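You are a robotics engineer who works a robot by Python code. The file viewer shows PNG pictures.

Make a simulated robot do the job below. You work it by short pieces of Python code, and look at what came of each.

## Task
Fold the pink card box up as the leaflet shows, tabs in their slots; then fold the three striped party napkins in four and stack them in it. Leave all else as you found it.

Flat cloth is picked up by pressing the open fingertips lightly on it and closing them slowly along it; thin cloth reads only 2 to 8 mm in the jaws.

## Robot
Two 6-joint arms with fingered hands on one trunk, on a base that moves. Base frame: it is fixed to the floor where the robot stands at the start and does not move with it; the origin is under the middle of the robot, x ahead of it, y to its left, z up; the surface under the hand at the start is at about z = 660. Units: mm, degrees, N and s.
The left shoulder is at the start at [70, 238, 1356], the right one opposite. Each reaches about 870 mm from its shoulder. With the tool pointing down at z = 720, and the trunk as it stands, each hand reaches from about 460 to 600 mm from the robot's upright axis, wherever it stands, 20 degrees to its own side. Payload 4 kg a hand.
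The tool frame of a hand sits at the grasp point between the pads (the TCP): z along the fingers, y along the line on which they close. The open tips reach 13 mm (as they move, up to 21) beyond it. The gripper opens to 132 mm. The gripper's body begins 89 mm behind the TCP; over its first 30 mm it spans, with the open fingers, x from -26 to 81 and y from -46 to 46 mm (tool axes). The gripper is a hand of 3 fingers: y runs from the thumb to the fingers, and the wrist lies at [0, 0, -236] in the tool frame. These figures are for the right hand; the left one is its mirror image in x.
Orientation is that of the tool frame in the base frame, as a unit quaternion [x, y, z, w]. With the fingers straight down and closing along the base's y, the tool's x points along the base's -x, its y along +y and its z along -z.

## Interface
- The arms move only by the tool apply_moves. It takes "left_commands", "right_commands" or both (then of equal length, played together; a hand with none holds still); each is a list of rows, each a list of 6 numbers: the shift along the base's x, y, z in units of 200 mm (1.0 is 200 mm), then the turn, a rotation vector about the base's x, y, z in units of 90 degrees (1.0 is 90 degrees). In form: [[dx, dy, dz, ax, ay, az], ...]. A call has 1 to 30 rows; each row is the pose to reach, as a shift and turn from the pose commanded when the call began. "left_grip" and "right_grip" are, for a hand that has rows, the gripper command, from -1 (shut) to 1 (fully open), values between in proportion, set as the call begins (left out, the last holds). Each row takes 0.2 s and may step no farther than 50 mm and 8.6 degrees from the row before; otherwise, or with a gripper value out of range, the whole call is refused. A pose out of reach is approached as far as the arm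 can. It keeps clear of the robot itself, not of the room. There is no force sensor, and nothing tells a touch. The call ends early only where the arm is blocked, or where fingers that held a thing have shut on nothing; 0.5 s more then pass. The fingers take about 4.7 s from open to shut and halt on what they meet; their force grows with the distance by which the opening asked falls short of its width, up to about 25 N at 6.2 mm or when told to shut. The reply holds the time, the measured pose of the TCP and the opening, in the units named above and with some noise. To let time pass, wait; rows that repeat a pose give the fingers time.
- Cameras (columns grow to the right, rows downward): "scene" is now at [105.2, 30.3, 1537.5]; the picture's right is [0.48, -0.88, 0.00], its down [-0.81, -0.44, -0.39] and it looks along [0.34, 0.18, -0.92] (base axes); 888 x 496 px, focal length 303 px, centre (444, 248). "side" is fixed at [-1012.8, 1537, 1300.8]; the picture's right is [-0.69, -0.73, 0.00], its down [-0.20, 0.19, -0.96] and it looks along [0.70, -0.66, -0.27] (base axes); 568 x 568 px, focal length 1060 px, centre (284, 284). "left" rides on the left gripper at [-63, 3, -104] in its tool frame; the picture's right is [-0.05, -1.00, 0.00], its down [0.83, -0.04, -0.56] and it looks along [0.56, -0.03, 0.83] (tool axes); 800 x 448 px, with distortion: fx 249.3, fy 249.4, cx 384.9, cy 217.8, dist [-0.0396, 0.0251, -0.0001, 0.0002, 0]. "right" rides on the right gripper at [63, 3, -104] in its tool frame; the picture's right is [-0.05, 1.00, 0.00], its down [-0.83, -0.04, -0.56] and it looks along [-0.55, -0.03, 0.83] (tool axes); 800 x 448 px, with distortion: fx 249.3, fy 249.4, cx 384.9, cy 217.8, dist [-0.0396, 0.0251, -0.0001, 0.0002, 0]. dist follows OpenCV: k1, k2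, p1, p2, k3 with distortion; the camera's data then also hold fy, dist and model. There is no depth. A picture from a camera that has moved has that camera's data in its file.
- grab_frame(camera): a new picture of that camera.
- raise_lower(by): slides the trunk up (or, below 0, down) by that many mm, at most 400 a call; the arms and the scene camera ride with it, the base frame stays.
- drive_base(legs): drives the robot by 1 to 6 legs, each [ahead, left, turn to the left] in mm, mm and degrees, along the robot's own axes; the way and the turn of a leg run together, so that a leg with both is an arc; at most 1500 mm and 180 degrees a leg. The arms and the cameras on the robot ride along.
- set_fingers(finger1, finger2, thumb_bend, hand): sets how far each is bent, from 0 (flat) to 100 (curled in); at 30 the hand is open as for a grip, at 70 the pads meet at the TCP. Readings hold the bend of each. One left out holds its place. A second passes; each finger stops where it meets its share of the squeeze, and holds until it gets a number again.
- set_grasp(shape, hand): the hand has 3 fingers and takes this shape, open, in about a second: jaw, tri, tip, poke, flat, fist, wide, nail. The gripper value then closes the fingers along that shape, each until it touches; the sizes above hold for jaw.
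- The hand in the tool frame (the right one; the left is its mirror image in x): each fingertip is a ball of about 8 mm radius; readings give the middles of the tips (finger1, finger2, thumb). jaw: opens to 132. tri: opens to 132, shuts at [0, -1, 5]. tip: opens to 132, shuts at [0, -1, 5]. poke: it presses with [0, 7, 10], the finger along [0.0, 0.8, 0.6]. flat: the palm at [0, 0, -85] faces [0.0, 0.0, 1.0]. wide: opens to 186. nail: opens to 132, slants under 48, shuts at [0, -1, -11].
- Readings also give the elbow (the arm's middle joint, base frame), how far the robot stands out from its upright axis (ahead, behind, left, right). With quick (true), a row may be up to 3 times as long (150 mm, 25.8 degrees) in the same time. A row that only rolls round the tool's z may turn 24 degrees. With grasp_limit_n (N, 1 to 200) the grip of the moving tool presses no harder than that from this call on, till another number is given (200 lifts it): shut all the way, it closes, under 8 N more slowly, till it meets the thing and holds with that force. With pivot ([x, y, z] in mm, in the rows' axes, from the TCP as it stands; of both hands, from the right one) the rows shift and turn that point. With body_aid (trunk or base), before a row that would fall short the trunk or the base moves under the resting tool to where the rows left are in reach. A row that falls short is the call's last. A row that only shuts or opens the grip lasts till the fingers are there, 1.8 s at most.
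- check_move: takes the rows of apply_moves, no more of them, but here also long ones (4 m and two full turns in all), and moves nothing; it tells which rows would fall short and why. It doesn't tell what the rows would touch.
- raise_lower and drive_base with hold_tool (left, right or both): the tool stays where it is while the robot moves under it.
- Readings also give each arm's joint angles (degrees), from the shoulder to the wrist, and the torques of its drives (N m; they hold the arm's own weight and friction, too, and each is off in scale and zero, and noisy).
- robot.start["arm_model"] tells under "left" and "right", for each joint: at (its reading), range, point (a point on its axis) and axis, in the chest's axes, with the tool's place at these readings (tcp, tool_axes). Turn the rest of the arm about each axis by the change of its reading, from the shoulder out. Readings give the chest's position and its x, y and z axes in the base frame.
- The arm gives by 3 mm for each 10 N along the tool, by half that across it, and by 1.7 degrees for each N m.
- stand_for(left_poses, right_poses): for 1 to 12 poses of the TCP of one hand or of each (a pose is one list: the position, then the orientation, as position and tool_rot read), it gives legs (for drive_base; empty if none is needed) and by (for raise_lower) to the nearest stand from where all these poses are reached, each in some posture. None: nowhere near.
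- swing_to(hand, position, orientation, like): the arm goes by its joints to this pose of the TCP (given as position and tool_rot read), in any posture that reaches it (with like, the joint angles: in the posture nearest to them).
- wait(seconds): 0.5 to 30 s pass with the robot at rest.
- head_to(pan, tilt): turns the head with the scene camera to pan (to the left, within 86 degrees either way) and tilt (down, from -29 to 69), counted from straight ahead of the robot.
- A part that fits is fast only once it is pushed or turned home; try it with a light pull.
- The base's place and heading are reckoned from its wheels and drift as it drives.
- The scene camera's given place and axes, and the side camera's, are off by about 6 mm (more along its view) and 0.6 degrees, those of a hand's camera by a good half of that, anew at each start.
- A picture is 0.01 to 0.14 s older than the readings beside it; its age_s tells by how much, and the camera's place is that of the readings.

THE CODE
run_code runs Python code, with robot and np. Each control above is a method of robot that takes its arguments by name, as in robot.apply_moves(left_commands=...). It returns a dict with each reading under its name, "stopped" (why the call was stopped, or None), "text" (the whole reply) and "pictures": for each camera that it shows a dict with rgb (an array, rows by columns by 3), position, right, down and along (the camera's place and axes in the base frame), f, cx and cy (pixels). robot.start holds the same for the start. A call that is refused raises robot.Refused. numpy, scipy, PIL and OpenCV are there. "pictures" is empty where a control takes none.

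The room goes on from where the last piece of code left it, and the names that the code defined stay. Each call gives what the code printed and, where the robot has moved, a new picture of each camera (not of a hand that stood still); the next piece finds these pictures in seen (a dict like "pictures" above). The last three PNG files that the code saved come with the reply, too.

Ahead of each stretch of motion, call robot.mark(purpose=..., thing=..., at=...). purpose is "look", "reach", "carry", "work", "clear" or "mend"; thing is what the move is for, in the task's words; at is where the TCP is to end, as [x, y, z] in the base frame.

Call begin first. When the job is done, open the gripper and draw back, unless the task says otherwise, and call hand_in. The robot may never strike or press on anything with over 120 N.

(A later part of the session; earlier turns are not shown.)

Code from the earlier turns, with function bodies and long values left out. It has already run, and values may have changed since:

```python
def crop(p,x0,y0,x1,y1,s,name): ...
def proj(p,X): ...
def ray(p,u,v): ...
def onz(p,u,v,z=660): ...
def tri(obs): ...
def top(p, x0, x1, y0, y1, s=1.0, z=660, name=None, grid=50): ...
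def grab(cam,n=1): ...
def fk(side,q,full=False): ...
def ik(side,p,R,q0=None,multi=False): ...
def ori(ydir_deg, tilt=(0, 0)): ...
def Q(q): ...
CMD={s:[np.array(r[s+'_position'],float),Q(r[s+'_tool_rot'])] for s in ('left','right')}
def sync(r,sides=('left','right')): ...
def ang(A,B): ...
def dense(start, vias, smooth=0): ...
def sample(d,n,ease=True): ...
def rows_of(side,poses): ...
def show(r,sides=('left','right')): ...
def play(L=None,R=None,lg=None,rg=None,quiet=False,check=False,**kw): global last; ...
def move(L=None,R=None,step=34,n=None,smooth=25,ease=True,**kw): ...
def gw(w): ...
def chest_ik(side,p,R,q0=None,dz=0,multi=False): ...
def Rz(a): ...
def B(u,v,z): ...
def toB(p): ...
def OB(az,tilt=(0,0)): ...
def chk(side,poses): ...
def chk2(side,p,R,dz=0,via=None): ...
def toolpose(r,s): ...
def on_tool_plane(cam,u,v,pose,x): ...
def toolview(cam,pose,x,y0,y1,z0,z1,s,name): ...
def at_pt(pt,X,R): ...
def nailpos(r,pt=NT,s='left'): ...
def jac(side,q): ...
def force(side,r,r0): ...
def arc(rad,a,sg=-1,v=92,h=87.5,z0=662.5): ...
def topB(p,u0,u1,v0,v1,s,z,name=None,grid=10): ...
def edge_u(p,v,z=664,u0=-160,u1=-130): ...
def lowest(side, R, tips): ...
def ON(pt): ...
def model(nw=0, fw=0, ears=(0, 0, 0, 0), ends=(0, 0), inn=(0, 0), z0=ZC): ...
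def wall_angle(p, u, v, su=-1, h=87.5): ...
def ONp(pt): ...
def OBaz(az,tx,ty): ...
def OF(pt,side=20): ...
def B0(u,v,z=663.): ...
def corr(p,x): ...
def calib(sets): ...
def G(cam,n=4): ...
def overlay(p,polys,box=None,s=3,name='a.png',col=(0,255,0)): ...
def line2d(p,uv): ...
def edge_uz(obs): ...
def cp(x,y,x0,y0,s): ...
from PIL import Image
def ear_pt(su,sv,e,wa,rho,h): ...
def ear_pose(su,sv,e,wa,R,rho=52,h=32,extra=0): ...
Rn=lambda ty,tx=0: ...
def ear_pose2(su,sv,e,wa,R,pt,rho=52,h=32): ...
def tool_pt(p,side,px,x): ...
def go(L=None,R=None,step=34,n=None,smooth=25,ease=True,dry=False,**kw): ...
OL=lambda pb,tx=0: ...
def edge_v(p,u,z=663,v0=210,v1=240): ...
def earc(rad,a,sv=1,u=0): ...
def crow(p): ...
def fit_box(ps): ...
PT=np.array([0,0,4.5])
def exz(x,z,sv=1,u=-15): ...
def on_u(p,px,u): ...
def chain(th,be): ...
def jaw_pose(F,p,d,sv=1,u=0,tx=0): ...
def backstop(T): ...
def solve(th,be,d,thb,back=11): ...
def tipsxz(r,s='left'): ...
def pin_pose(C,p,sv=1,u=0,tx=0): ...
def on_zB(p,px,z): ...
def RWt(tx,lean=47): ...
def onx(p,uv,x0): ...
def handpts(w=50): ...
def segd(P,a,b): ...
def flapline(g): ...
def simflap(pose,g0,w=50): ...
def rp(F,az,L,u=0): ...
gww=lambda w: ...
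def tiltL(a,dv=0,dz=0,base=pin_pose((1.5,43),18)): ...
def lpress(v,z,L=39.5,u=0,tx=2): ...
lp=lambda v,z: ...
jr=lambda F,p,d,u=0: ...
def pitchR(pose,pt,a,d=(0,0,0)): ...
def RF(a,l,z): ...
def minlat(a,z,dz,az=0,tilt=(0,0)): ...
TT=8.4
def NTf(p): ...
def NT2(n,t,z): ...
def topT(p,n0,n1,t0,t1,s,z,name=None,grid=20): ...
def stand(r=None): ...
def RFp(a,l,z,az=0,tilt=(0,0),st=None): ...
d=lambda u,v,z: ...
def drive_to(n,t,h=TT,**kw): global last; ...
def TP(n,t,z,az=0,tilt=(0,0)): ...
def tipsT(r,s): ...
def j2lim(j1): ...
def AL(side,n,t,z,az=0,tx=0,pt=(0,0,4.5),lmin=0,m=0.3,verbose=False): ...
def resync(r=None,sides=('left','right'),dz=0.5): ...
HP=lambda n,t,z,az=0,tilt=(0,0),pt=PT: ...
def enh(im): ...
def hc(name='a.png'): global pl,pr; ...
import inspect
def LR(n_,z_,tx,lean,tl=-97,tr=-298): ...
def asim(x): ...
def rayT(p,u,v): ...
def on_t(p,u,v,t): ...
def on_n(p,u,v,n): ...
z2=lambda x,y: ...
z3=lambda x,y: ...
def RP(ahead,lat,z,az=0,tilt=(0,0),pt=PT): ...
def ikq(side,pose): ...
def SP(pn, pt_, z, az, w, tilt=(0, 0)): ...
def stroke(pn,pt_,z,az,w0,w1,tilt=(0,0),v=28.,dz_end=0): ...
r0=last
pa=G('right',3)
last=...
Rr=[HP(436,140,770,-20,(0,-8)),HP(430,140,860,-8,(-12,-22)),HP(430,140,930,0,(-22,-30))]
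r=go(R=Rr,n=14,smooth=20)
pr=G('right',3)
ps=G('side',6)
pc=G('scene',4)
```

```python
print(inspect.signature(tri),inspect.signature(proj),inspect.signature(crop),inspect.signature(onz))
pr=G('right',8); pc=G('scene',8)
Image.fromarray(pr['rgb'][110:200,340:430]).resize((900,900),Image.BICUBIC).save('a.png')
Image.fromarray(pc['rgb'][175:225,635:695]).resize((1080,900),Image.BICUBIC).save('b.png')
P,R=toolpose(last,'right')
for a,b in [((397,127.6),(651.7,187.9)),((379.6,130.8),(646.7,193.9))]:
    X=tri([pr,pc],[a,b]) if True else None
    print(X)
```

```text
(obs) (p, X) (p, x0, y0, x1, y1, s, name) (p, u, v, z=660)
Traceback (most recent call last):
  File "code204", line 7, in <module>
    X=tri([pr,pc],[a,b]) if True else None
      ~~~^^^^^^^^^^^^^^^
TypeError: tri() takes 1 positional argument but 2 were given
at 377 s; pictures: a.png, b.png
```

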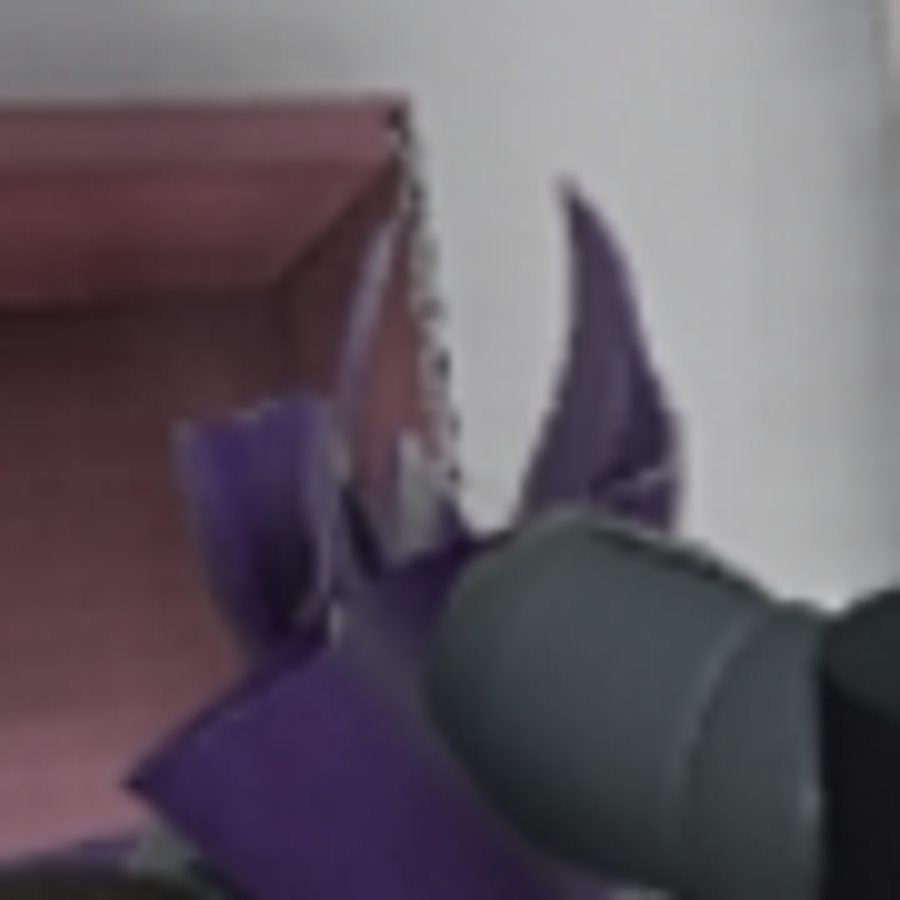

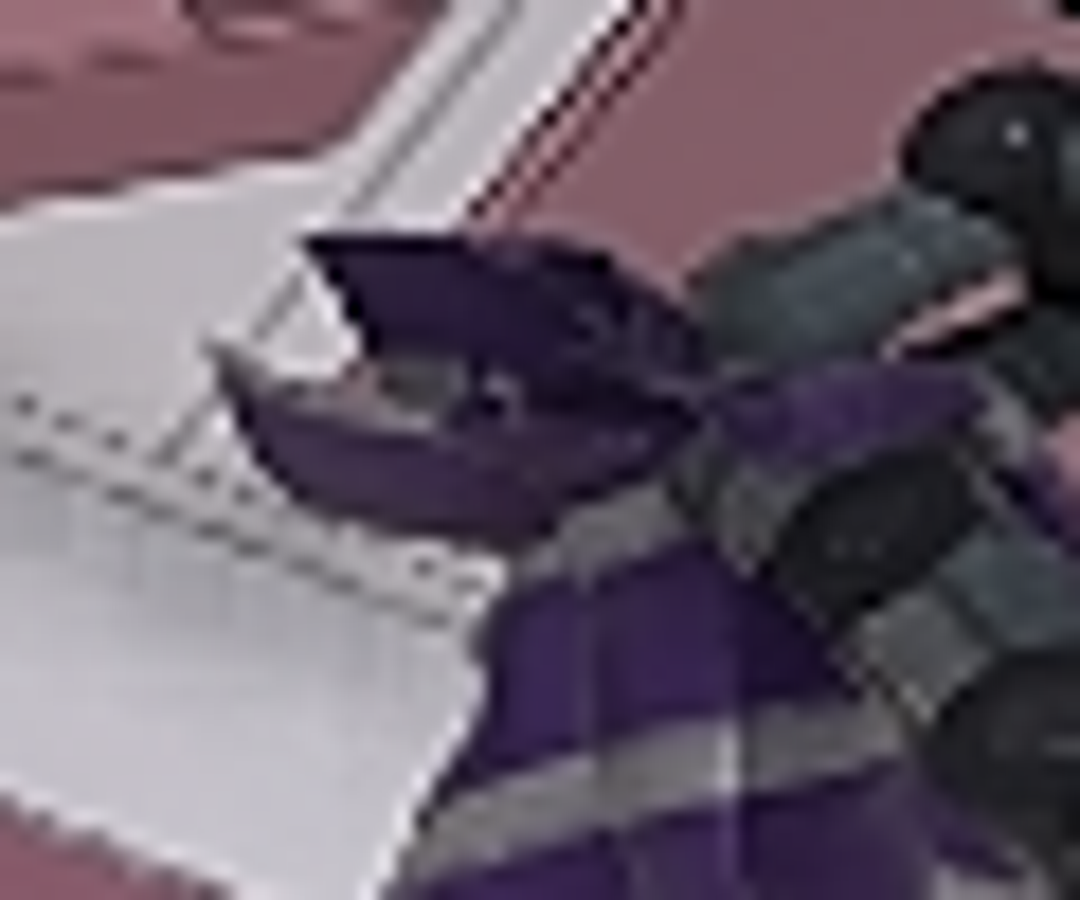

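```python
def T3(*obs):
    o=tri(list(obs)); X=np.array(o[0] if isinstance(o,tuple) else o); return X,(o[1] if isinstance(o,tuple) else None)
def ntz(X): return np.r_[NTf(X),X[2]].round(1)
try:
    X,e=T3((pr,396.2,127.2),(pc,651.4,187.8))
except Exception as ex:
    print('ERR',ex); X,e=T3((pr,(396.2,127.2)),(pc,(651.4,187.8)))
print(ntz(X),e,R.T@(X-P))
X,e=T3((pr,379.3,130.0),(pc,646.0,193.6)); print(ntz(X),e,R.T@(X-P))
X,e=T3((pr,380.5,153),(pc,655.5,194.5)); print(ntz(X),e,R.T@(X-P))
print(ntz(P),Rz(-TT)@R)
```

```text
[454.2 184.3 909.8] [array([ 1.4, -1.3]), array([0. , 0.5])] [25.39423694  9.52984326 53.24229057]
[446.9 186.3 898.1] [array([ 0.6, -0.6]), array([0. , 0.3])] [21.98003933 -1.56157558 60.95522284]
[444.  171.2 906.4] [array([ 2.6, -3. ]), array([0.3, 1.1])] [13.41548307  0.13633178 45.78496522]
[429.  136.8 935.9] [[-0.09996975  0.92981201  0.35419721]
 [ 0.86124855 -0.09739785  0.49876307]
 [ 0.49825394  0.35491306 -0.79106241]]
at 377 s; pictures: none, as the robot has not moved
```

```python
robot.mark(purpose='mend',thing='purple striped napkin: carry to the free table to refold',at=list(map(float,NT2(430,-415,935))))
r=drive_to(-150,-185); resync()
for z_ in (950,1035):
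  for a in (520,560):
    print(z_,a,'R',ikq('right',RP(a,-45,z_,0,(0,-75))),'| L',ikq('left',RP(a,25,z_,0,(0,60))), '| L180',ikq('left',RP(a,25,z_,180,(0,60))))
print(r['right_joint angles'],r['left_joint angles'])
```

```text
leg [9.4, -554.3, 0.7] now [-150.8 -186.3] 8.5 None
left [461.4, -23.7, 777.0] err [ 0.3  0.9 -0.5] 0.7deg w 55.6 q [38.2, -13.2, 0.0, 55.5, -4.9, -93.1, 7.9] tq [19.11, -4.3, 0.51, 3.85, 0.06, 0.03, 0.04] tips [[-11.3, 35.8, 6.0], [12.2, 35.8, 6.3], [0.4, -37.0, 4.6]]
right [493.1, -340.1, 936.3] err [1.2 1.3 2.7] 0.8deg w 0.0 q [23.8, 20.1, 0.0, 98.4, 50.6, -94.9, 11.9] tq [10.73, 4.6, -0.07, 5.25, 0.44, 0.52, -0.08] tips [[12.6, 7.6, 6.0], [-12.3, 9.2, 6.4], [-1.1, -5.5, 4.8]]
chest [-118.9, -206.0, 1245.6] t 380.5
950 520 R    0 [ 20.   6.   0.  86.  81. -94.  15.] j2m 16 | L    0 [  23.   -0.    0.   93.   62. -102.   22.] j2m 10 | L180    0 [  23.   -0.    0.   93.   62. -102. -158.] j2m 10
950 560 R    0 [ 28.   5.   0.  74.  80. -94.  11.] j2m 16 | L    0 [  30.   -0.    0.   82.   61. -101.   19.] j2m 11 | L180    0 [  30.   -0.    0.   82.   61. -101. -161.] j2m 11
1035 520 R    0 [ 25.   7.   0.  95.  84. -97.  29.] j2m 17 | L    0 [  30.   -1.    0.   99.   65. -108.   35.] j2m 11 | L180    0 [  30.   -1.    0.   99.   65. -108. -145.] j2m 11
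1035 560 R    0 [ 31.   6.   0.  84.  82. -97.  25.] j2m 18 | L    0 [  36.   -0.    0.   88.   64. -106.   30.] j2m 13 | L180    0 [  36.   -0.    0.   89.   64. -106. -150.] j2m 13
[23.8, 20.1, 0.0, 98.4, 50.6, -94.9, 11.9] [38.2, -13.2, 0.0, 55.5, -4.9, -93.1, 7.9]
at 381 s; pictures: scene, right, left, side
```

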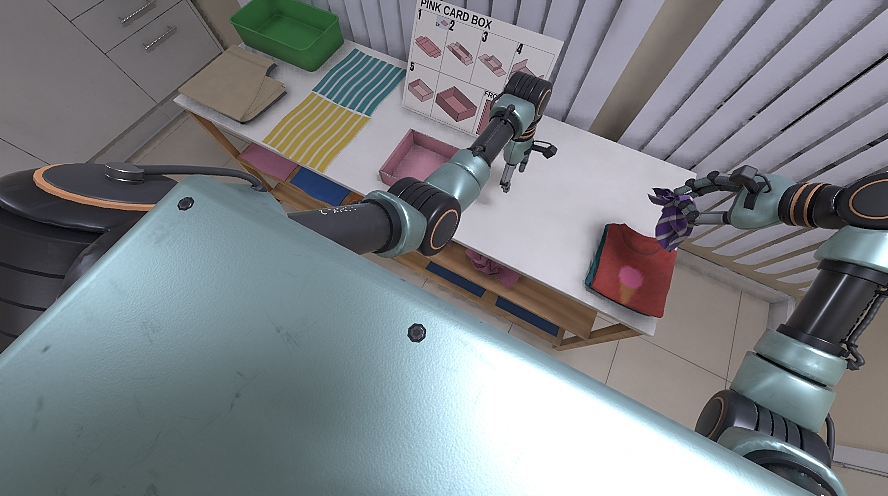

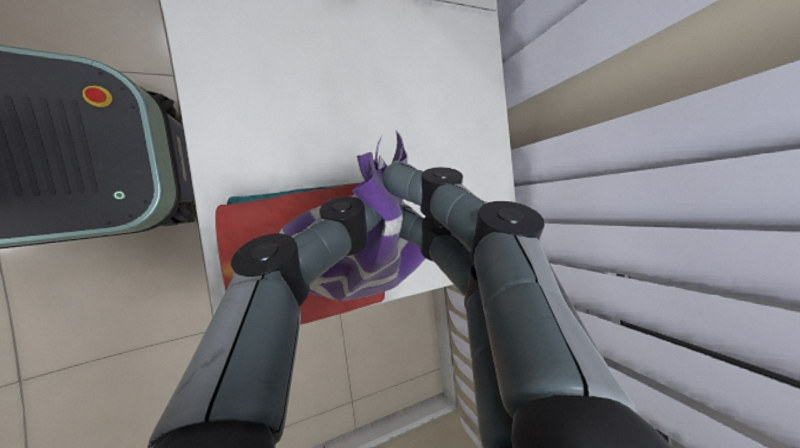

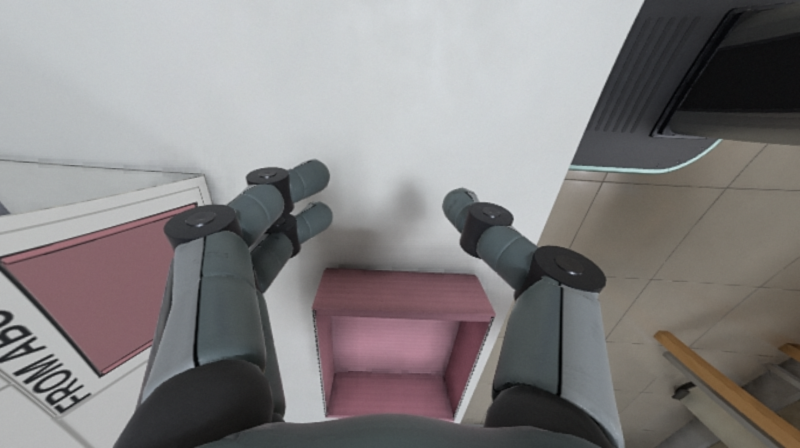

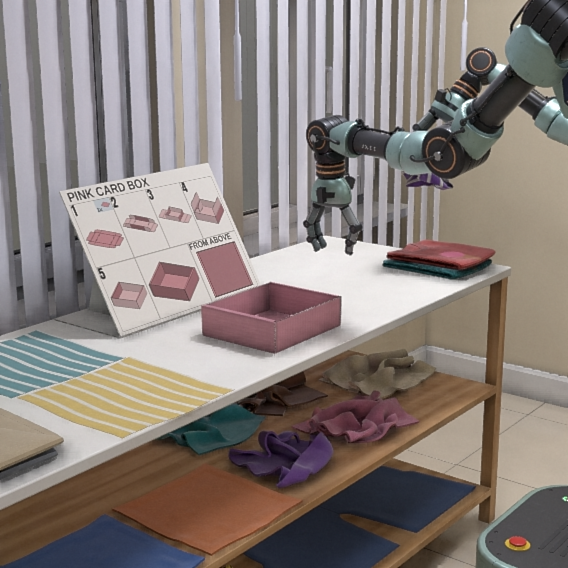

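```python
robot.mark(purpose='mend',thing='purple striped napkin: take one corner with the left hand',at=list(map(float,NT2(398,-130,1066))))
r=robot.set_grasp(shape='tip',hand='left'); last=r; print(r['left_fingertips'],r['left_bend'],r['left_width'])
Lr=[HP(440,-70,900,0,(-8,30)),HP(402,-118,1072,0,(0,60))]
Rr=[HP(412,-330,990,0,(-12,-52)),HP(400,-235,1035,0,(0,-75))]
r=go(Lr,Rr,n=19,smooth=30,lg=gw(36),grasp_limit_n=10)
pc=G('scene',6); ps=G('side',4); hc('a.png')
```

```text
[[-12.7, 73.5, 5.8], [11.5, 72.9, 6.0], [0.1, -72.8, 5.3]] [31.0, 30.0, 32.0] 131.2
left [414.1, -54.4, 1074.4] err [-0.3 -0.2  0.2] 0.7deg w 35.9 q [37.7, 6.7, 0.0, 92.7, 72.8, -108.1, 36.7] tq [16.93, 0.59, 0.51, 3.43, 0.43, 0.34, -0.01] tips [[-11.6, 25.2, 5.4], [12.0, 25.8, 4.9], [0.2, -26.7, 4.3]]
right [430.9, -178.5, 1038.9] err [ 0.2 -0.2  2.7] 0.8deg w 0.0 q [29.2, 7.1, 0.0, 87.5, 84.2, -96.2, 25.8] tq [12.55, 1.16, -0.06, 5.56, 0.93, 0.42, -0.09] tips [[12.6, 7.6, 6.0], [-11.8, 8.8, 6.1], [-1.1, -5.5, 4.8]]
chest [-118.8, -206.5, 1245.6] t 386.1
at 387 s; pictures: scene, right, left, side, a.png
```

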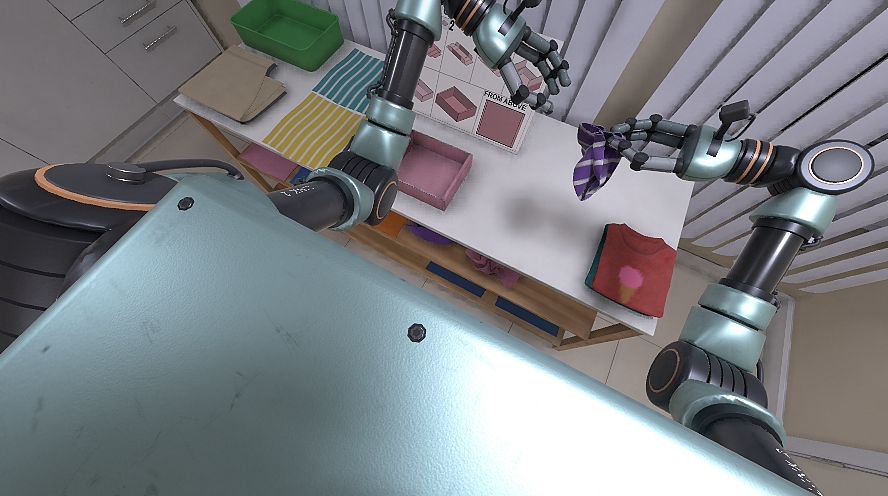

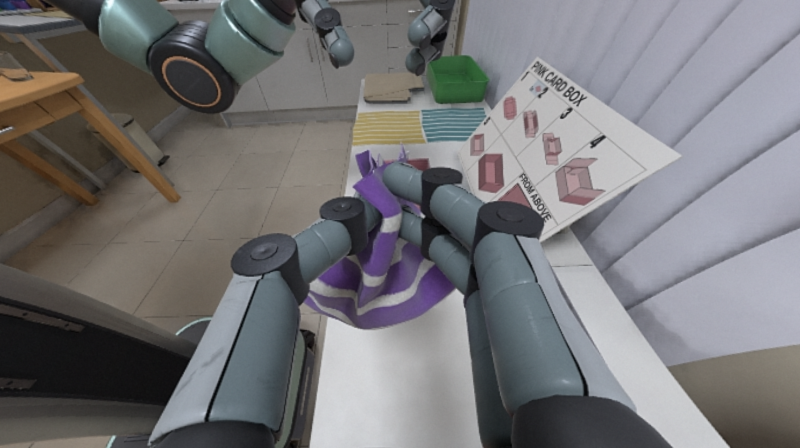

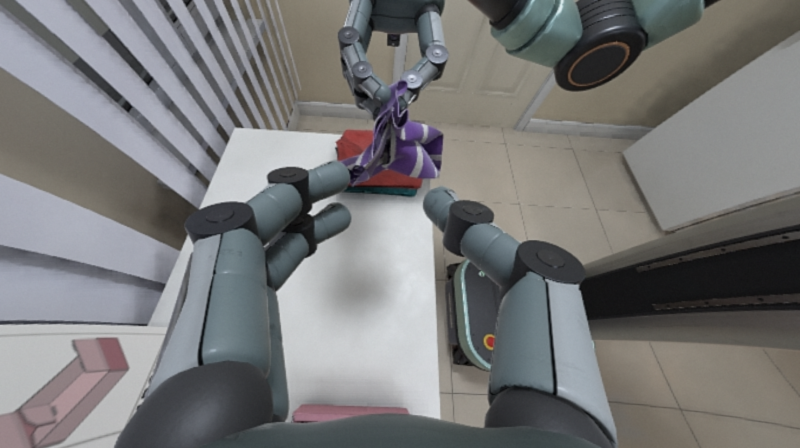

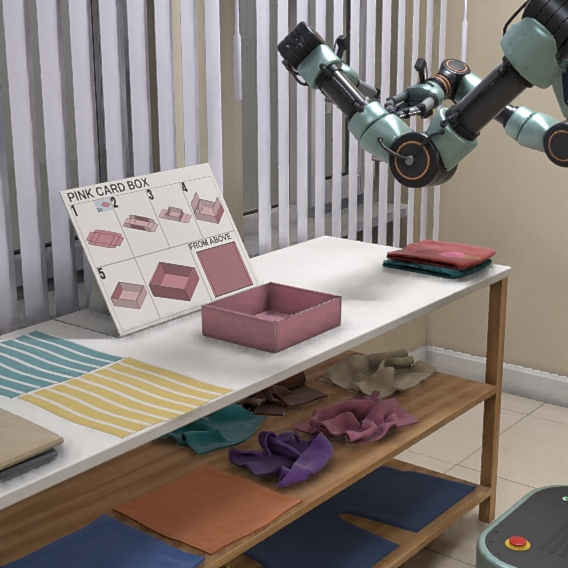

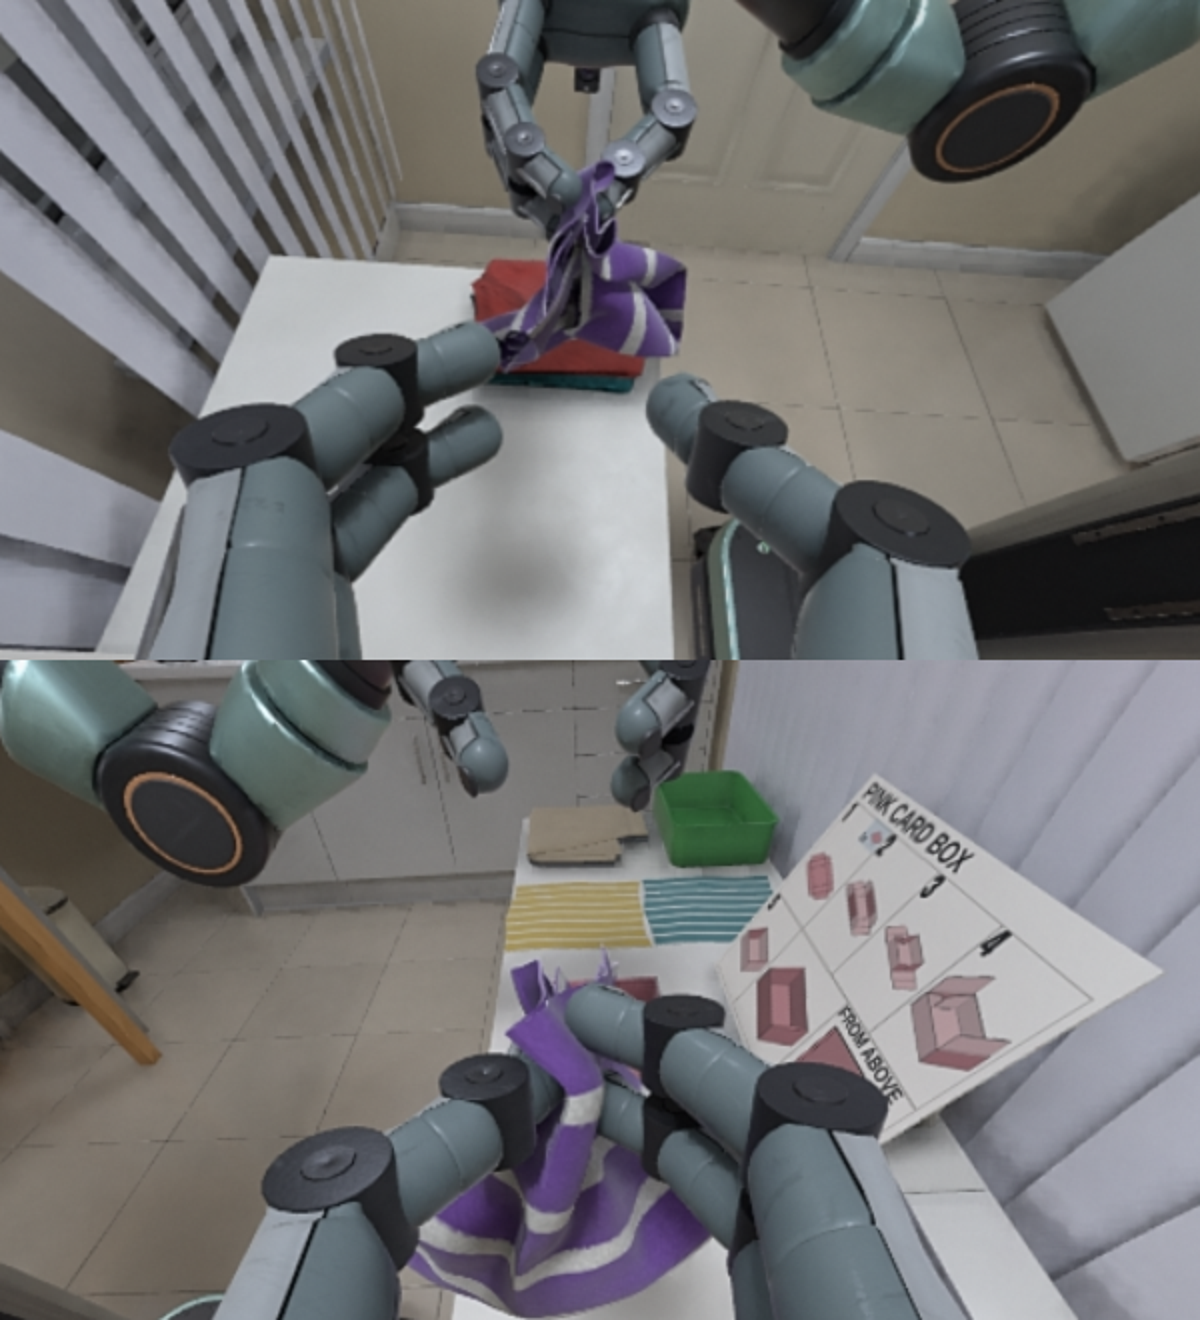

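```python
pl=G('left',10); pr=G('right',10); pc=G('scene',10)
def zoom(p,x0,y0,x1,y1,s,name,gam=1.0,grid=10):
    im=p['rgb'][y0:y1,x0:x1].astype(float)/255
    im=(np.clip(im,0,1)**gam*255).astype(np.uint8)
    im=np.array(Image.fromarray(im).resize(((x1-x0)*s,(y1-y0)*s),Image.BICUBIC))
    import cv2
    if grid:
        for x in range((x0//grid+1)*grid,x1,grid):
            u=int((x-x0+0.5)*s); cv2.line(im,(u,0),(u,8),(255,255,0),1); cv2.putText(im,str(x),(u-14,22),cv2.FONT_HERSHEY_SIMPLEX,0.45,(255,255,0),1)
        for y in range((y0//grid+1)*grid,y1,grid):
            v=int((y-y0+0.5)*s); cv2.line(im,(0,v),(8,v),(255,255,0),1); cv2.putText(im,str(y),(10,v+4),cv2.FONT_HERSHEY_SIMPLEX,0.45,(255,255,0),1)
    if name: Image.fromarray(im).save(name)
    return im
zoom(pl,330,70,450,200,9,'a.png',0.7); zoom(pr,340,130,430,200,11,'b.png',0.7); zoom(pc,560,110,650,210,11,'c.png',0.7);
```

```text
at 387 s; pictures: a.png, b.png, c.png
```

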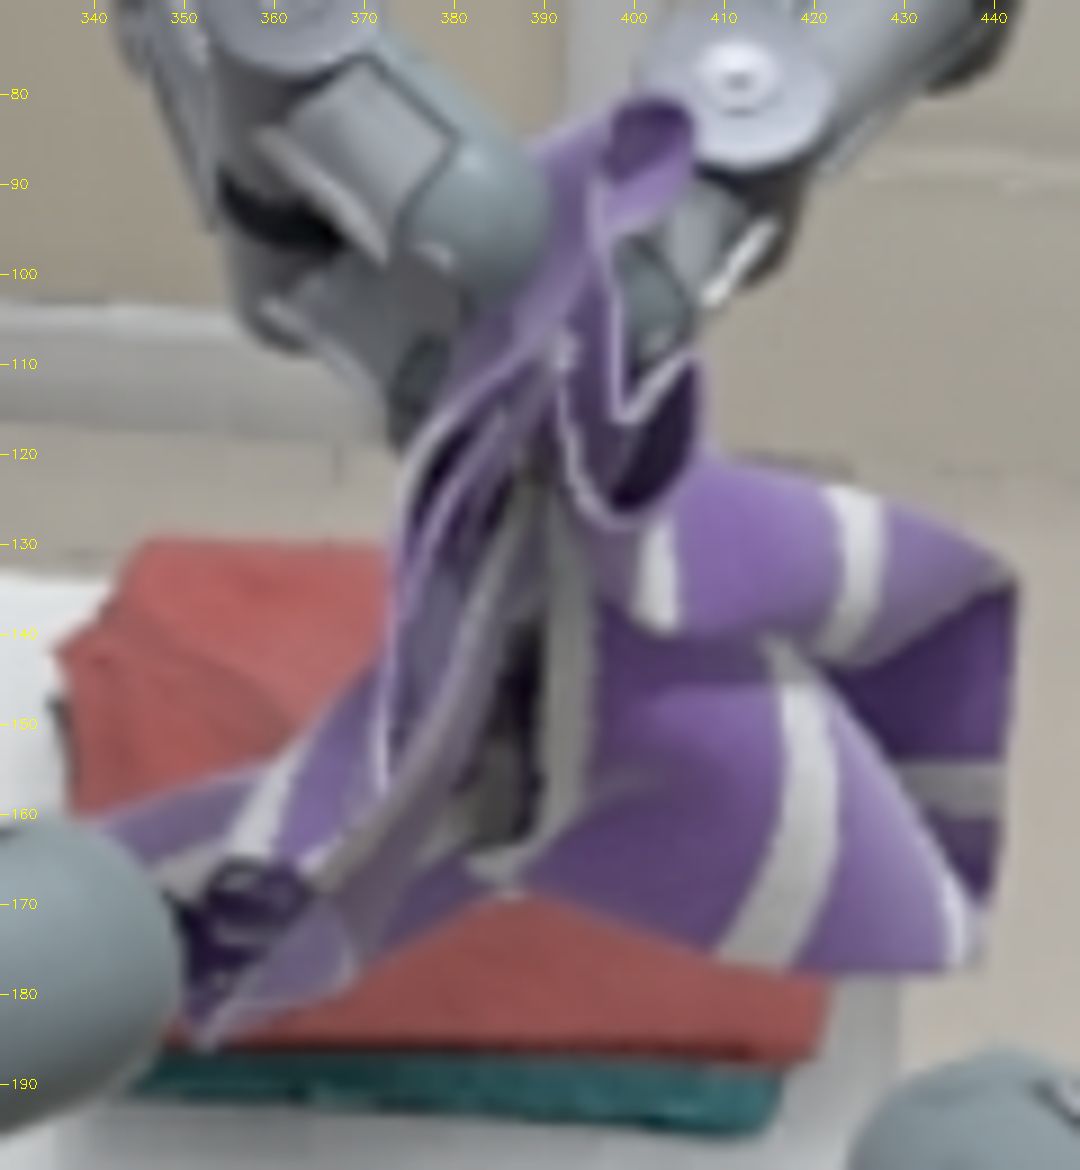

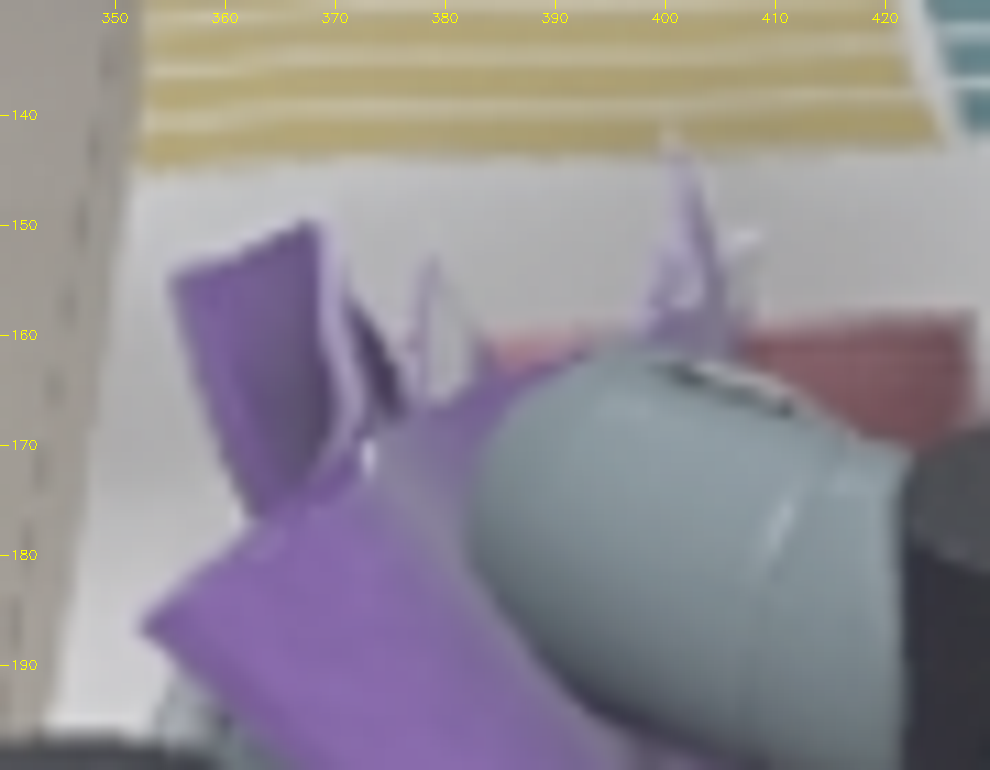

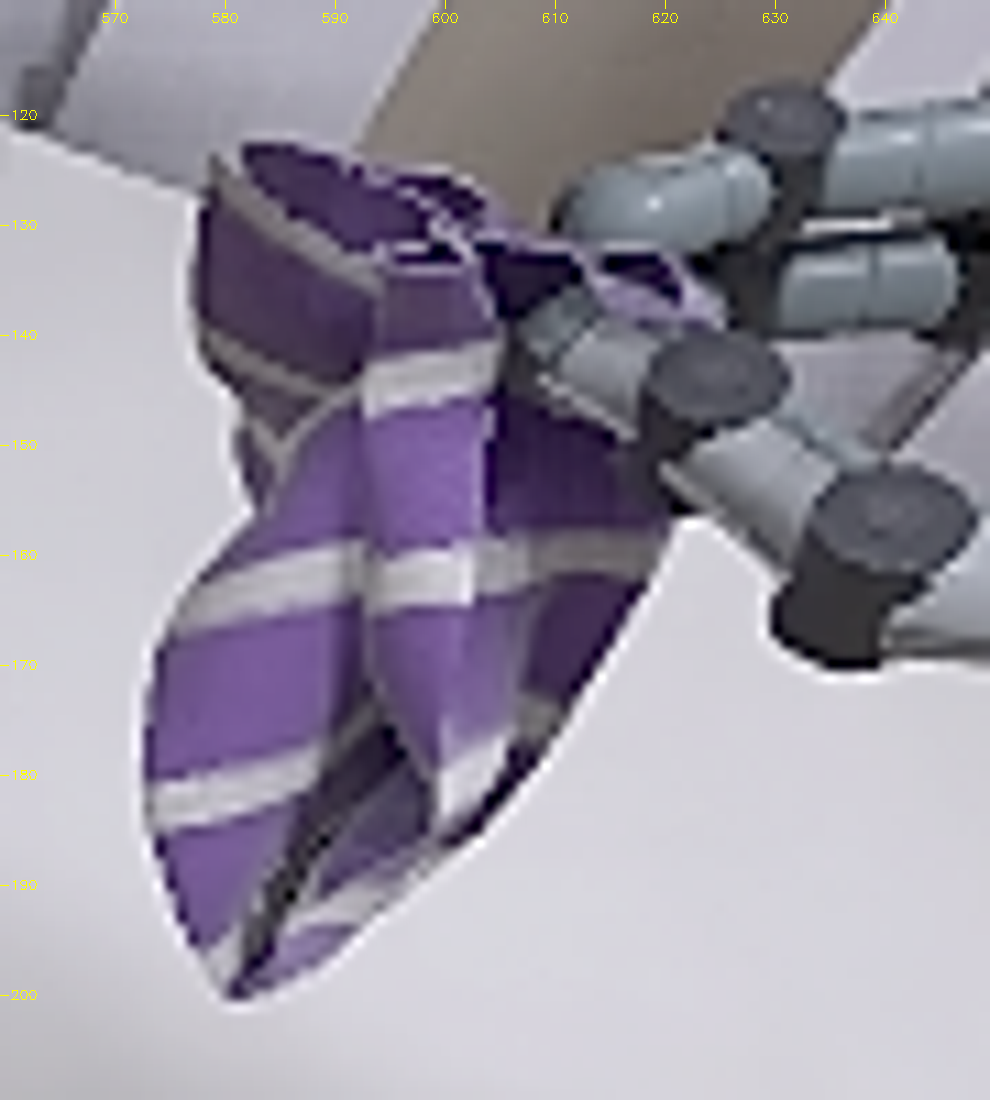

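```python
P,R=toolpose(last,'right')
for nm,obs in [('TL',[(pr,400.3,141),(pl,372,158),(pc,581.5,123)]),('TR',[(pr,408,151),(pl,363,166),(pc,579,124)]),('TL2',[(pl,372,158),(pc,581.5,123)]),('TR2',[(pl,363,166),(pc,579,124)]),
               ('lobe',[(pr,368,150),(pl,397,128),(pc,593.5,132)]),('lobecrest',[(pr,355.5,154.5),(pl,406,110),(pc,602,134)]),('farloop',[(pl,352,185),(pc,582,150)]),('closed',[(pl,442,133),(pc,581,200)])]:
    X,e=T3(*obs); print(nm,ntz(X),np.round(e,1).tolist(),(R.T@(X-P)).round(1))
```

```text
TL [ 412.5 -175.9 1036.6] [[-0.2, -0.8], [-1.0, -0.6], [-0.3, 0.6]] [13.4 12.1 62.3]
TR [ 418.6 -174.  1027.9] [[0.7, -1.5], [-0.2, 0.5], [0.2, 0.7]] [ 5.5 18.1 66.3]
TL2 [ 412.1 -175.4 1037.6] [[-0.4, -0.9], [-0.4, 0.3]] [14.5 11.6 62.6]
TR2 [ 418.3 -173.2 1029.4] [[0.0, 0.1], [0.0, 0.0]] [ 7.  17.8 66.7]
lobe [ 393.8 -198.8 1045.2] [[2.1, -0.4], [1.1, -0.7], [-0.3, 0.4]] [16.1 -6.5 37.9]
lobecrest [ 388.2 -211.5 1051.4] [[2.3, -1.3], [0.6, -1.0], [-0.4, 0.8]] [ 19.1 -12.1  24. ]
farloop [ 434.3 -201.3  962.3] [[-0.4, -0.9], [-0.6, 0.2]] [-64.9  33.7  56.1]
closed [ 332.3 -247.4  975.6] [[6.8, 14.6], [10.2, -3.9]] [-63.1 -68.1   7.6]
at 387 s; pictures: none, as the robot has not moved
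```

```python
X,e=T3((pl,386,168),(pc,584,152)); print('white loop',ntz(X),np.round(e,1).tolist())
def FR(p_ntz,z_ntz,y_ntz,pt=PT):
    z=np.array(z_ntz,float); z/=np.linalg.norm(z); y=np.array(y_ntz,float); y-=z*(y@z); y/=np.linalg.norm(y)
    Rm=Rz(TT)@np.stack([np.cross(y,z),y,z],1)
    return at_pt(pt,NT2(*p_ntz),Rm)
zL=np.array([-0.25,-0.955,0.15]); yL=(0.96,-0.25,0.1)
tgt=np.array([417,-192.5,1013.6])
pre=FR(tgt-27*zL,zL,yL); print(ikq('left',pre))
robot.mark(purpose='mend',thing='purple striped napkin: take its outer corners with the left hand',at=list(map(float,pre[0])))
r=go(L=[pre],n=8,lg=gw(28))
pl=G('left',8); pr=G('right',8); pc=G('scene',8)
zoom(pl,300,90,480,250,7,'a.png',0.7); zoom(pr,320,110,450,210,9,'b.png',0.7); zoom(pc,530,90,650,210,9,'c.png',0.7);
```

```text
white loop [ 400.7 -202.9  992.3] [[-0.6, -1.3], [-0.8, 0.3]]
   0 [  48.    1.    0.   33.   97. -107.  -13.] j2m 18
left [444.3, -98.9, 1008.5] err [ 0.3 -0.3 -0.4] 0.6deg w 28.1 q [46.8, 1.1, 0.0, 35.2, 97.7, -106.4, -11.2] tq [19.55, 0.54, 0.52, 3.91, 0.61, -0.06, 0.01] tips [[-12.0, 21.8, 4.6], [13.1, 21.5, 5.4], [-0.4, -23.4, 3.4]]
chest [-118.5, -206.7, 1245.6] t 388.7
at 389 s; pictures: scene, left, side, a.png, b.png, c.png
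```

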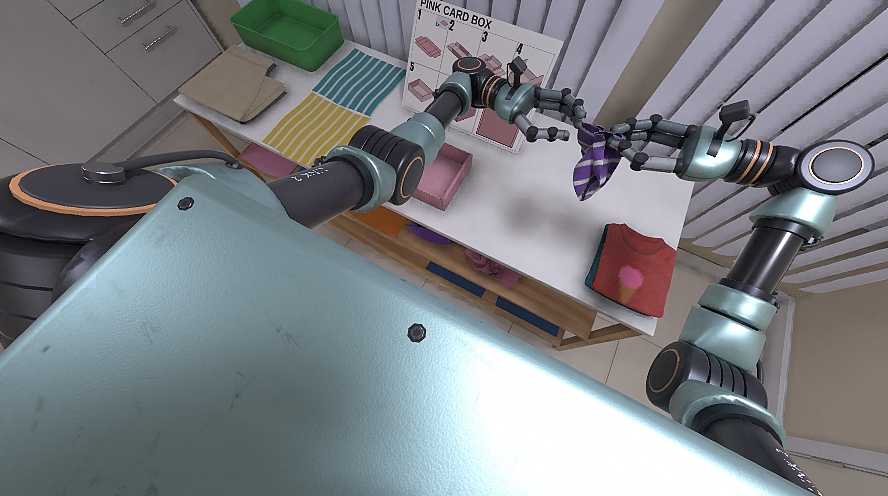

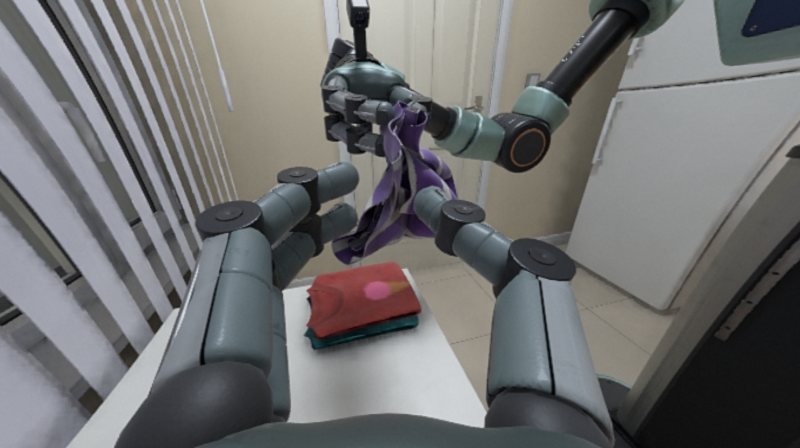

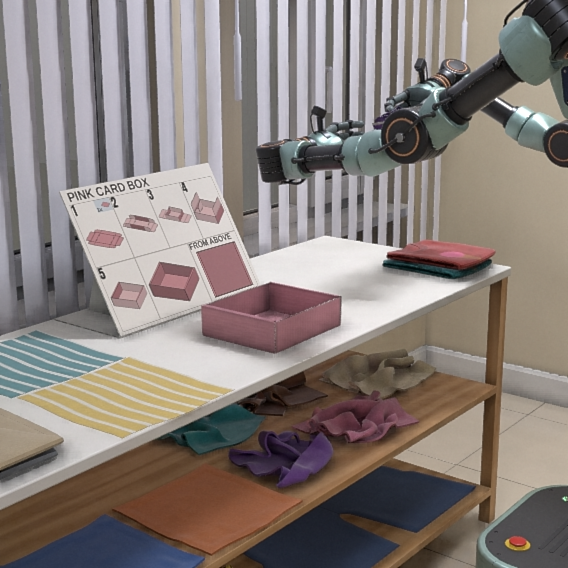

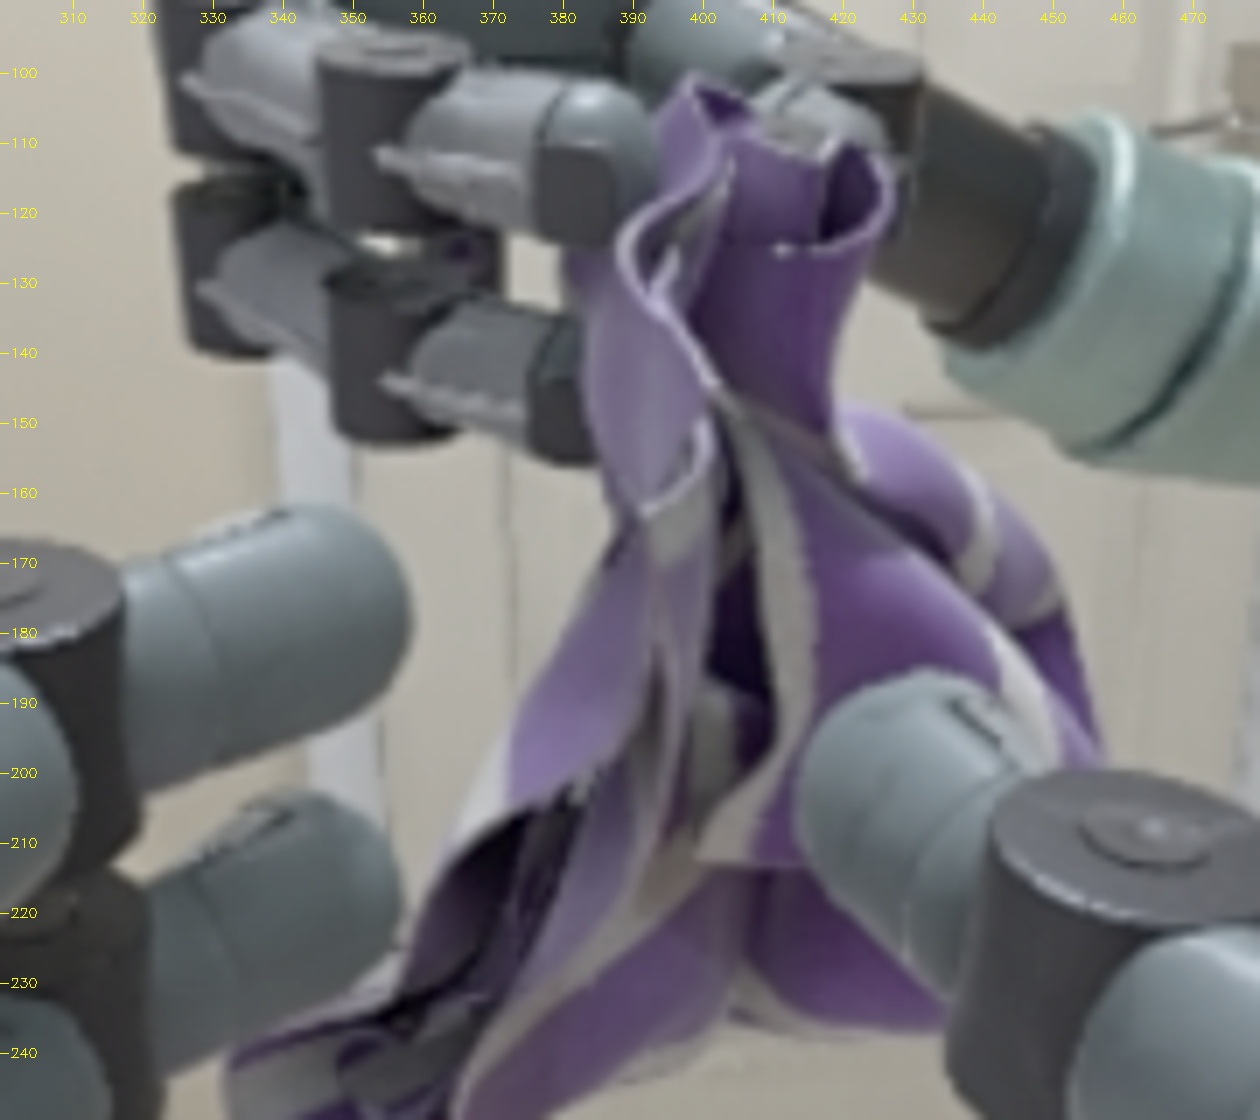

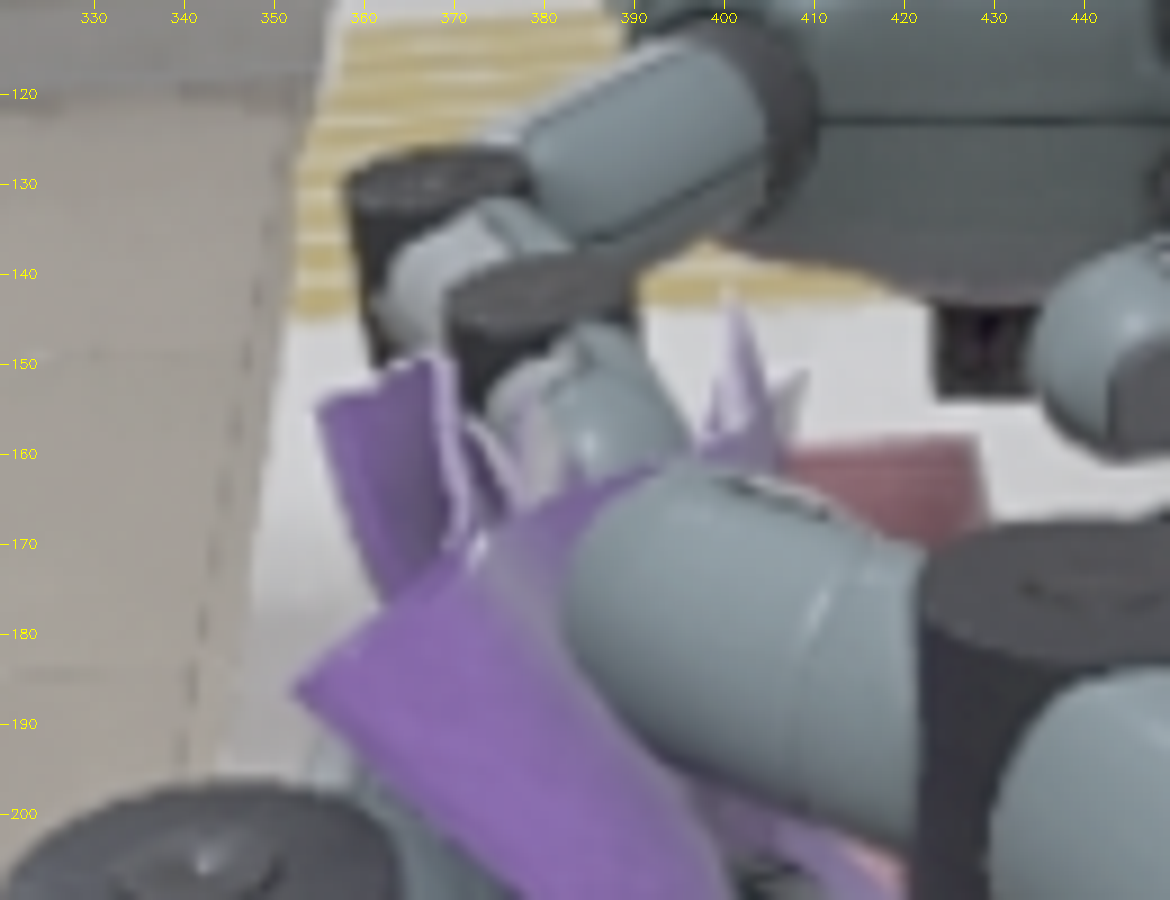

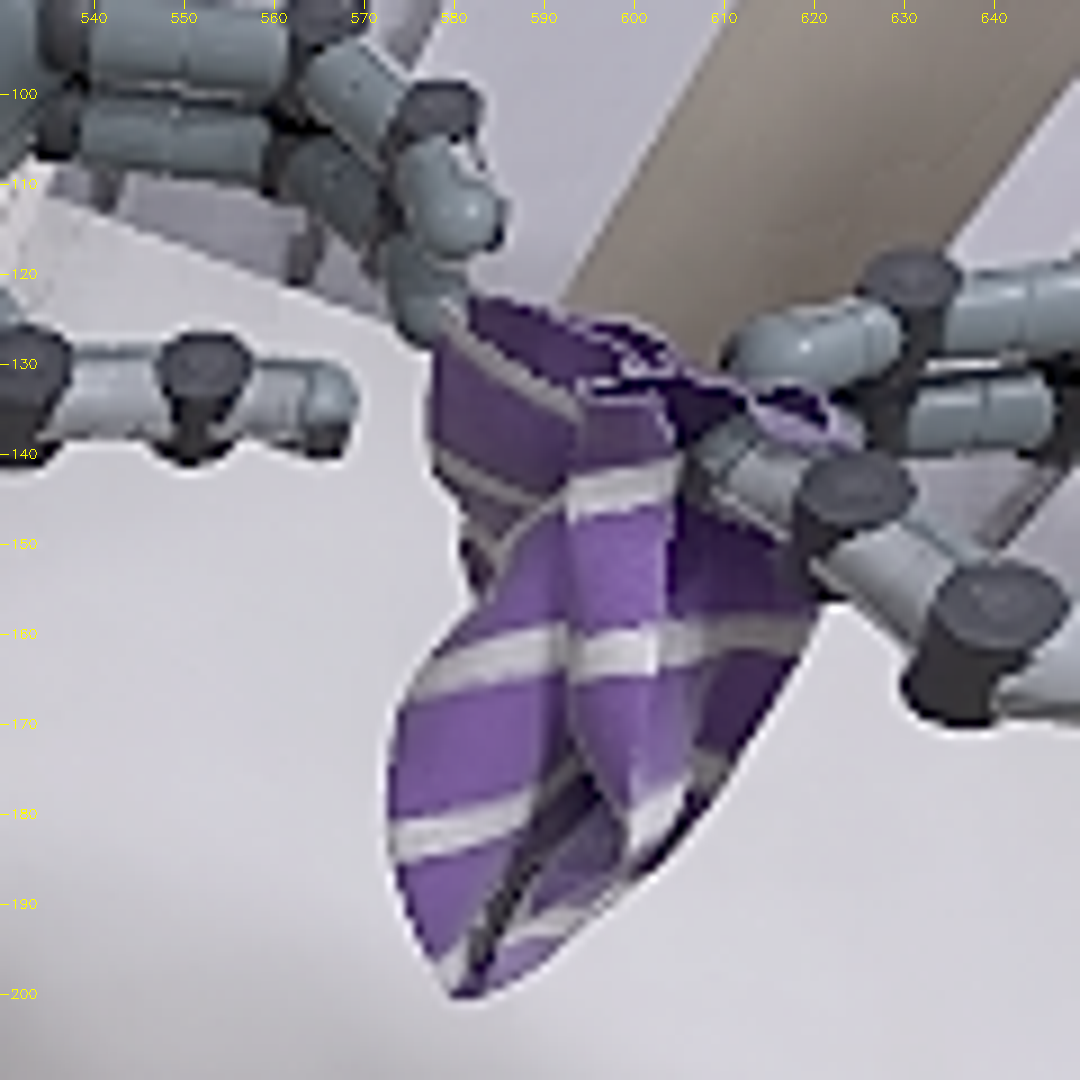

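```python
tgt=np.array([416,-191.5,1016])
gp=FR(tgt,zL,yL)
robot.mark(purpose='mend',thing='purple striped napkin: take its outer corners with the left hand',at=list(map(float,gp[0])))
r=go(L=[gp],n=4)
pa=G('left',3)
r=play(L=[gp]*2,lg=-1,grasp_limit_n=12)
pl=G('left',6); pr=G('right',6); pc=G('scene',6)
Image.fromarray(np.hstack([zoom(pa,310,110,470,280,4,None,0.7),zoom(pl,310,110,470,280,4,None,0.7)])).save('a.png'); zoom(pr,320,110,450,210,9,'b.png',0.7); zoom(pc,530,90,650,210,9,'c.png',0.7);
```

```text
left [440.6, -124.7, 1015.1] err [ 0.6 -0.4 -0.2] 0.7deg w 28.1 q [43.3, -1.3, 0.0, 42.8, 97.0, -103.9, -7.2] tq [19.29, -1.27, 0.44, 3.83, 0.74, -0.02, 0.02] tips [[-12.0, 21.8, 4.6], [13.1, 21.5, 5.4], [-0.4, -23.4, 3.4]]
chest [-118.4, -206.8, 1245.6] t 390.0
left [440.4, -124.7, 1015.1] err [ 0.4 -0.4 -0.2] 0.7deg w 0.0 q [43.3, -1.3, 0.0, 42.8, 97.0, -103.9, -7.2] tq [19.55, -0.77, 0.46, 3.83, 0.67, -0.08, -0.02] tips [[-12.2, 3.2, 6.5], [12.3, 4.9, 7.4], [-0.1, -7.0, 4.6]]
chest [-118.5, -206.9, 1245.6] t 392.3
at 393 s; pictures: scene, left, side, a.png, b.png, c.png
```

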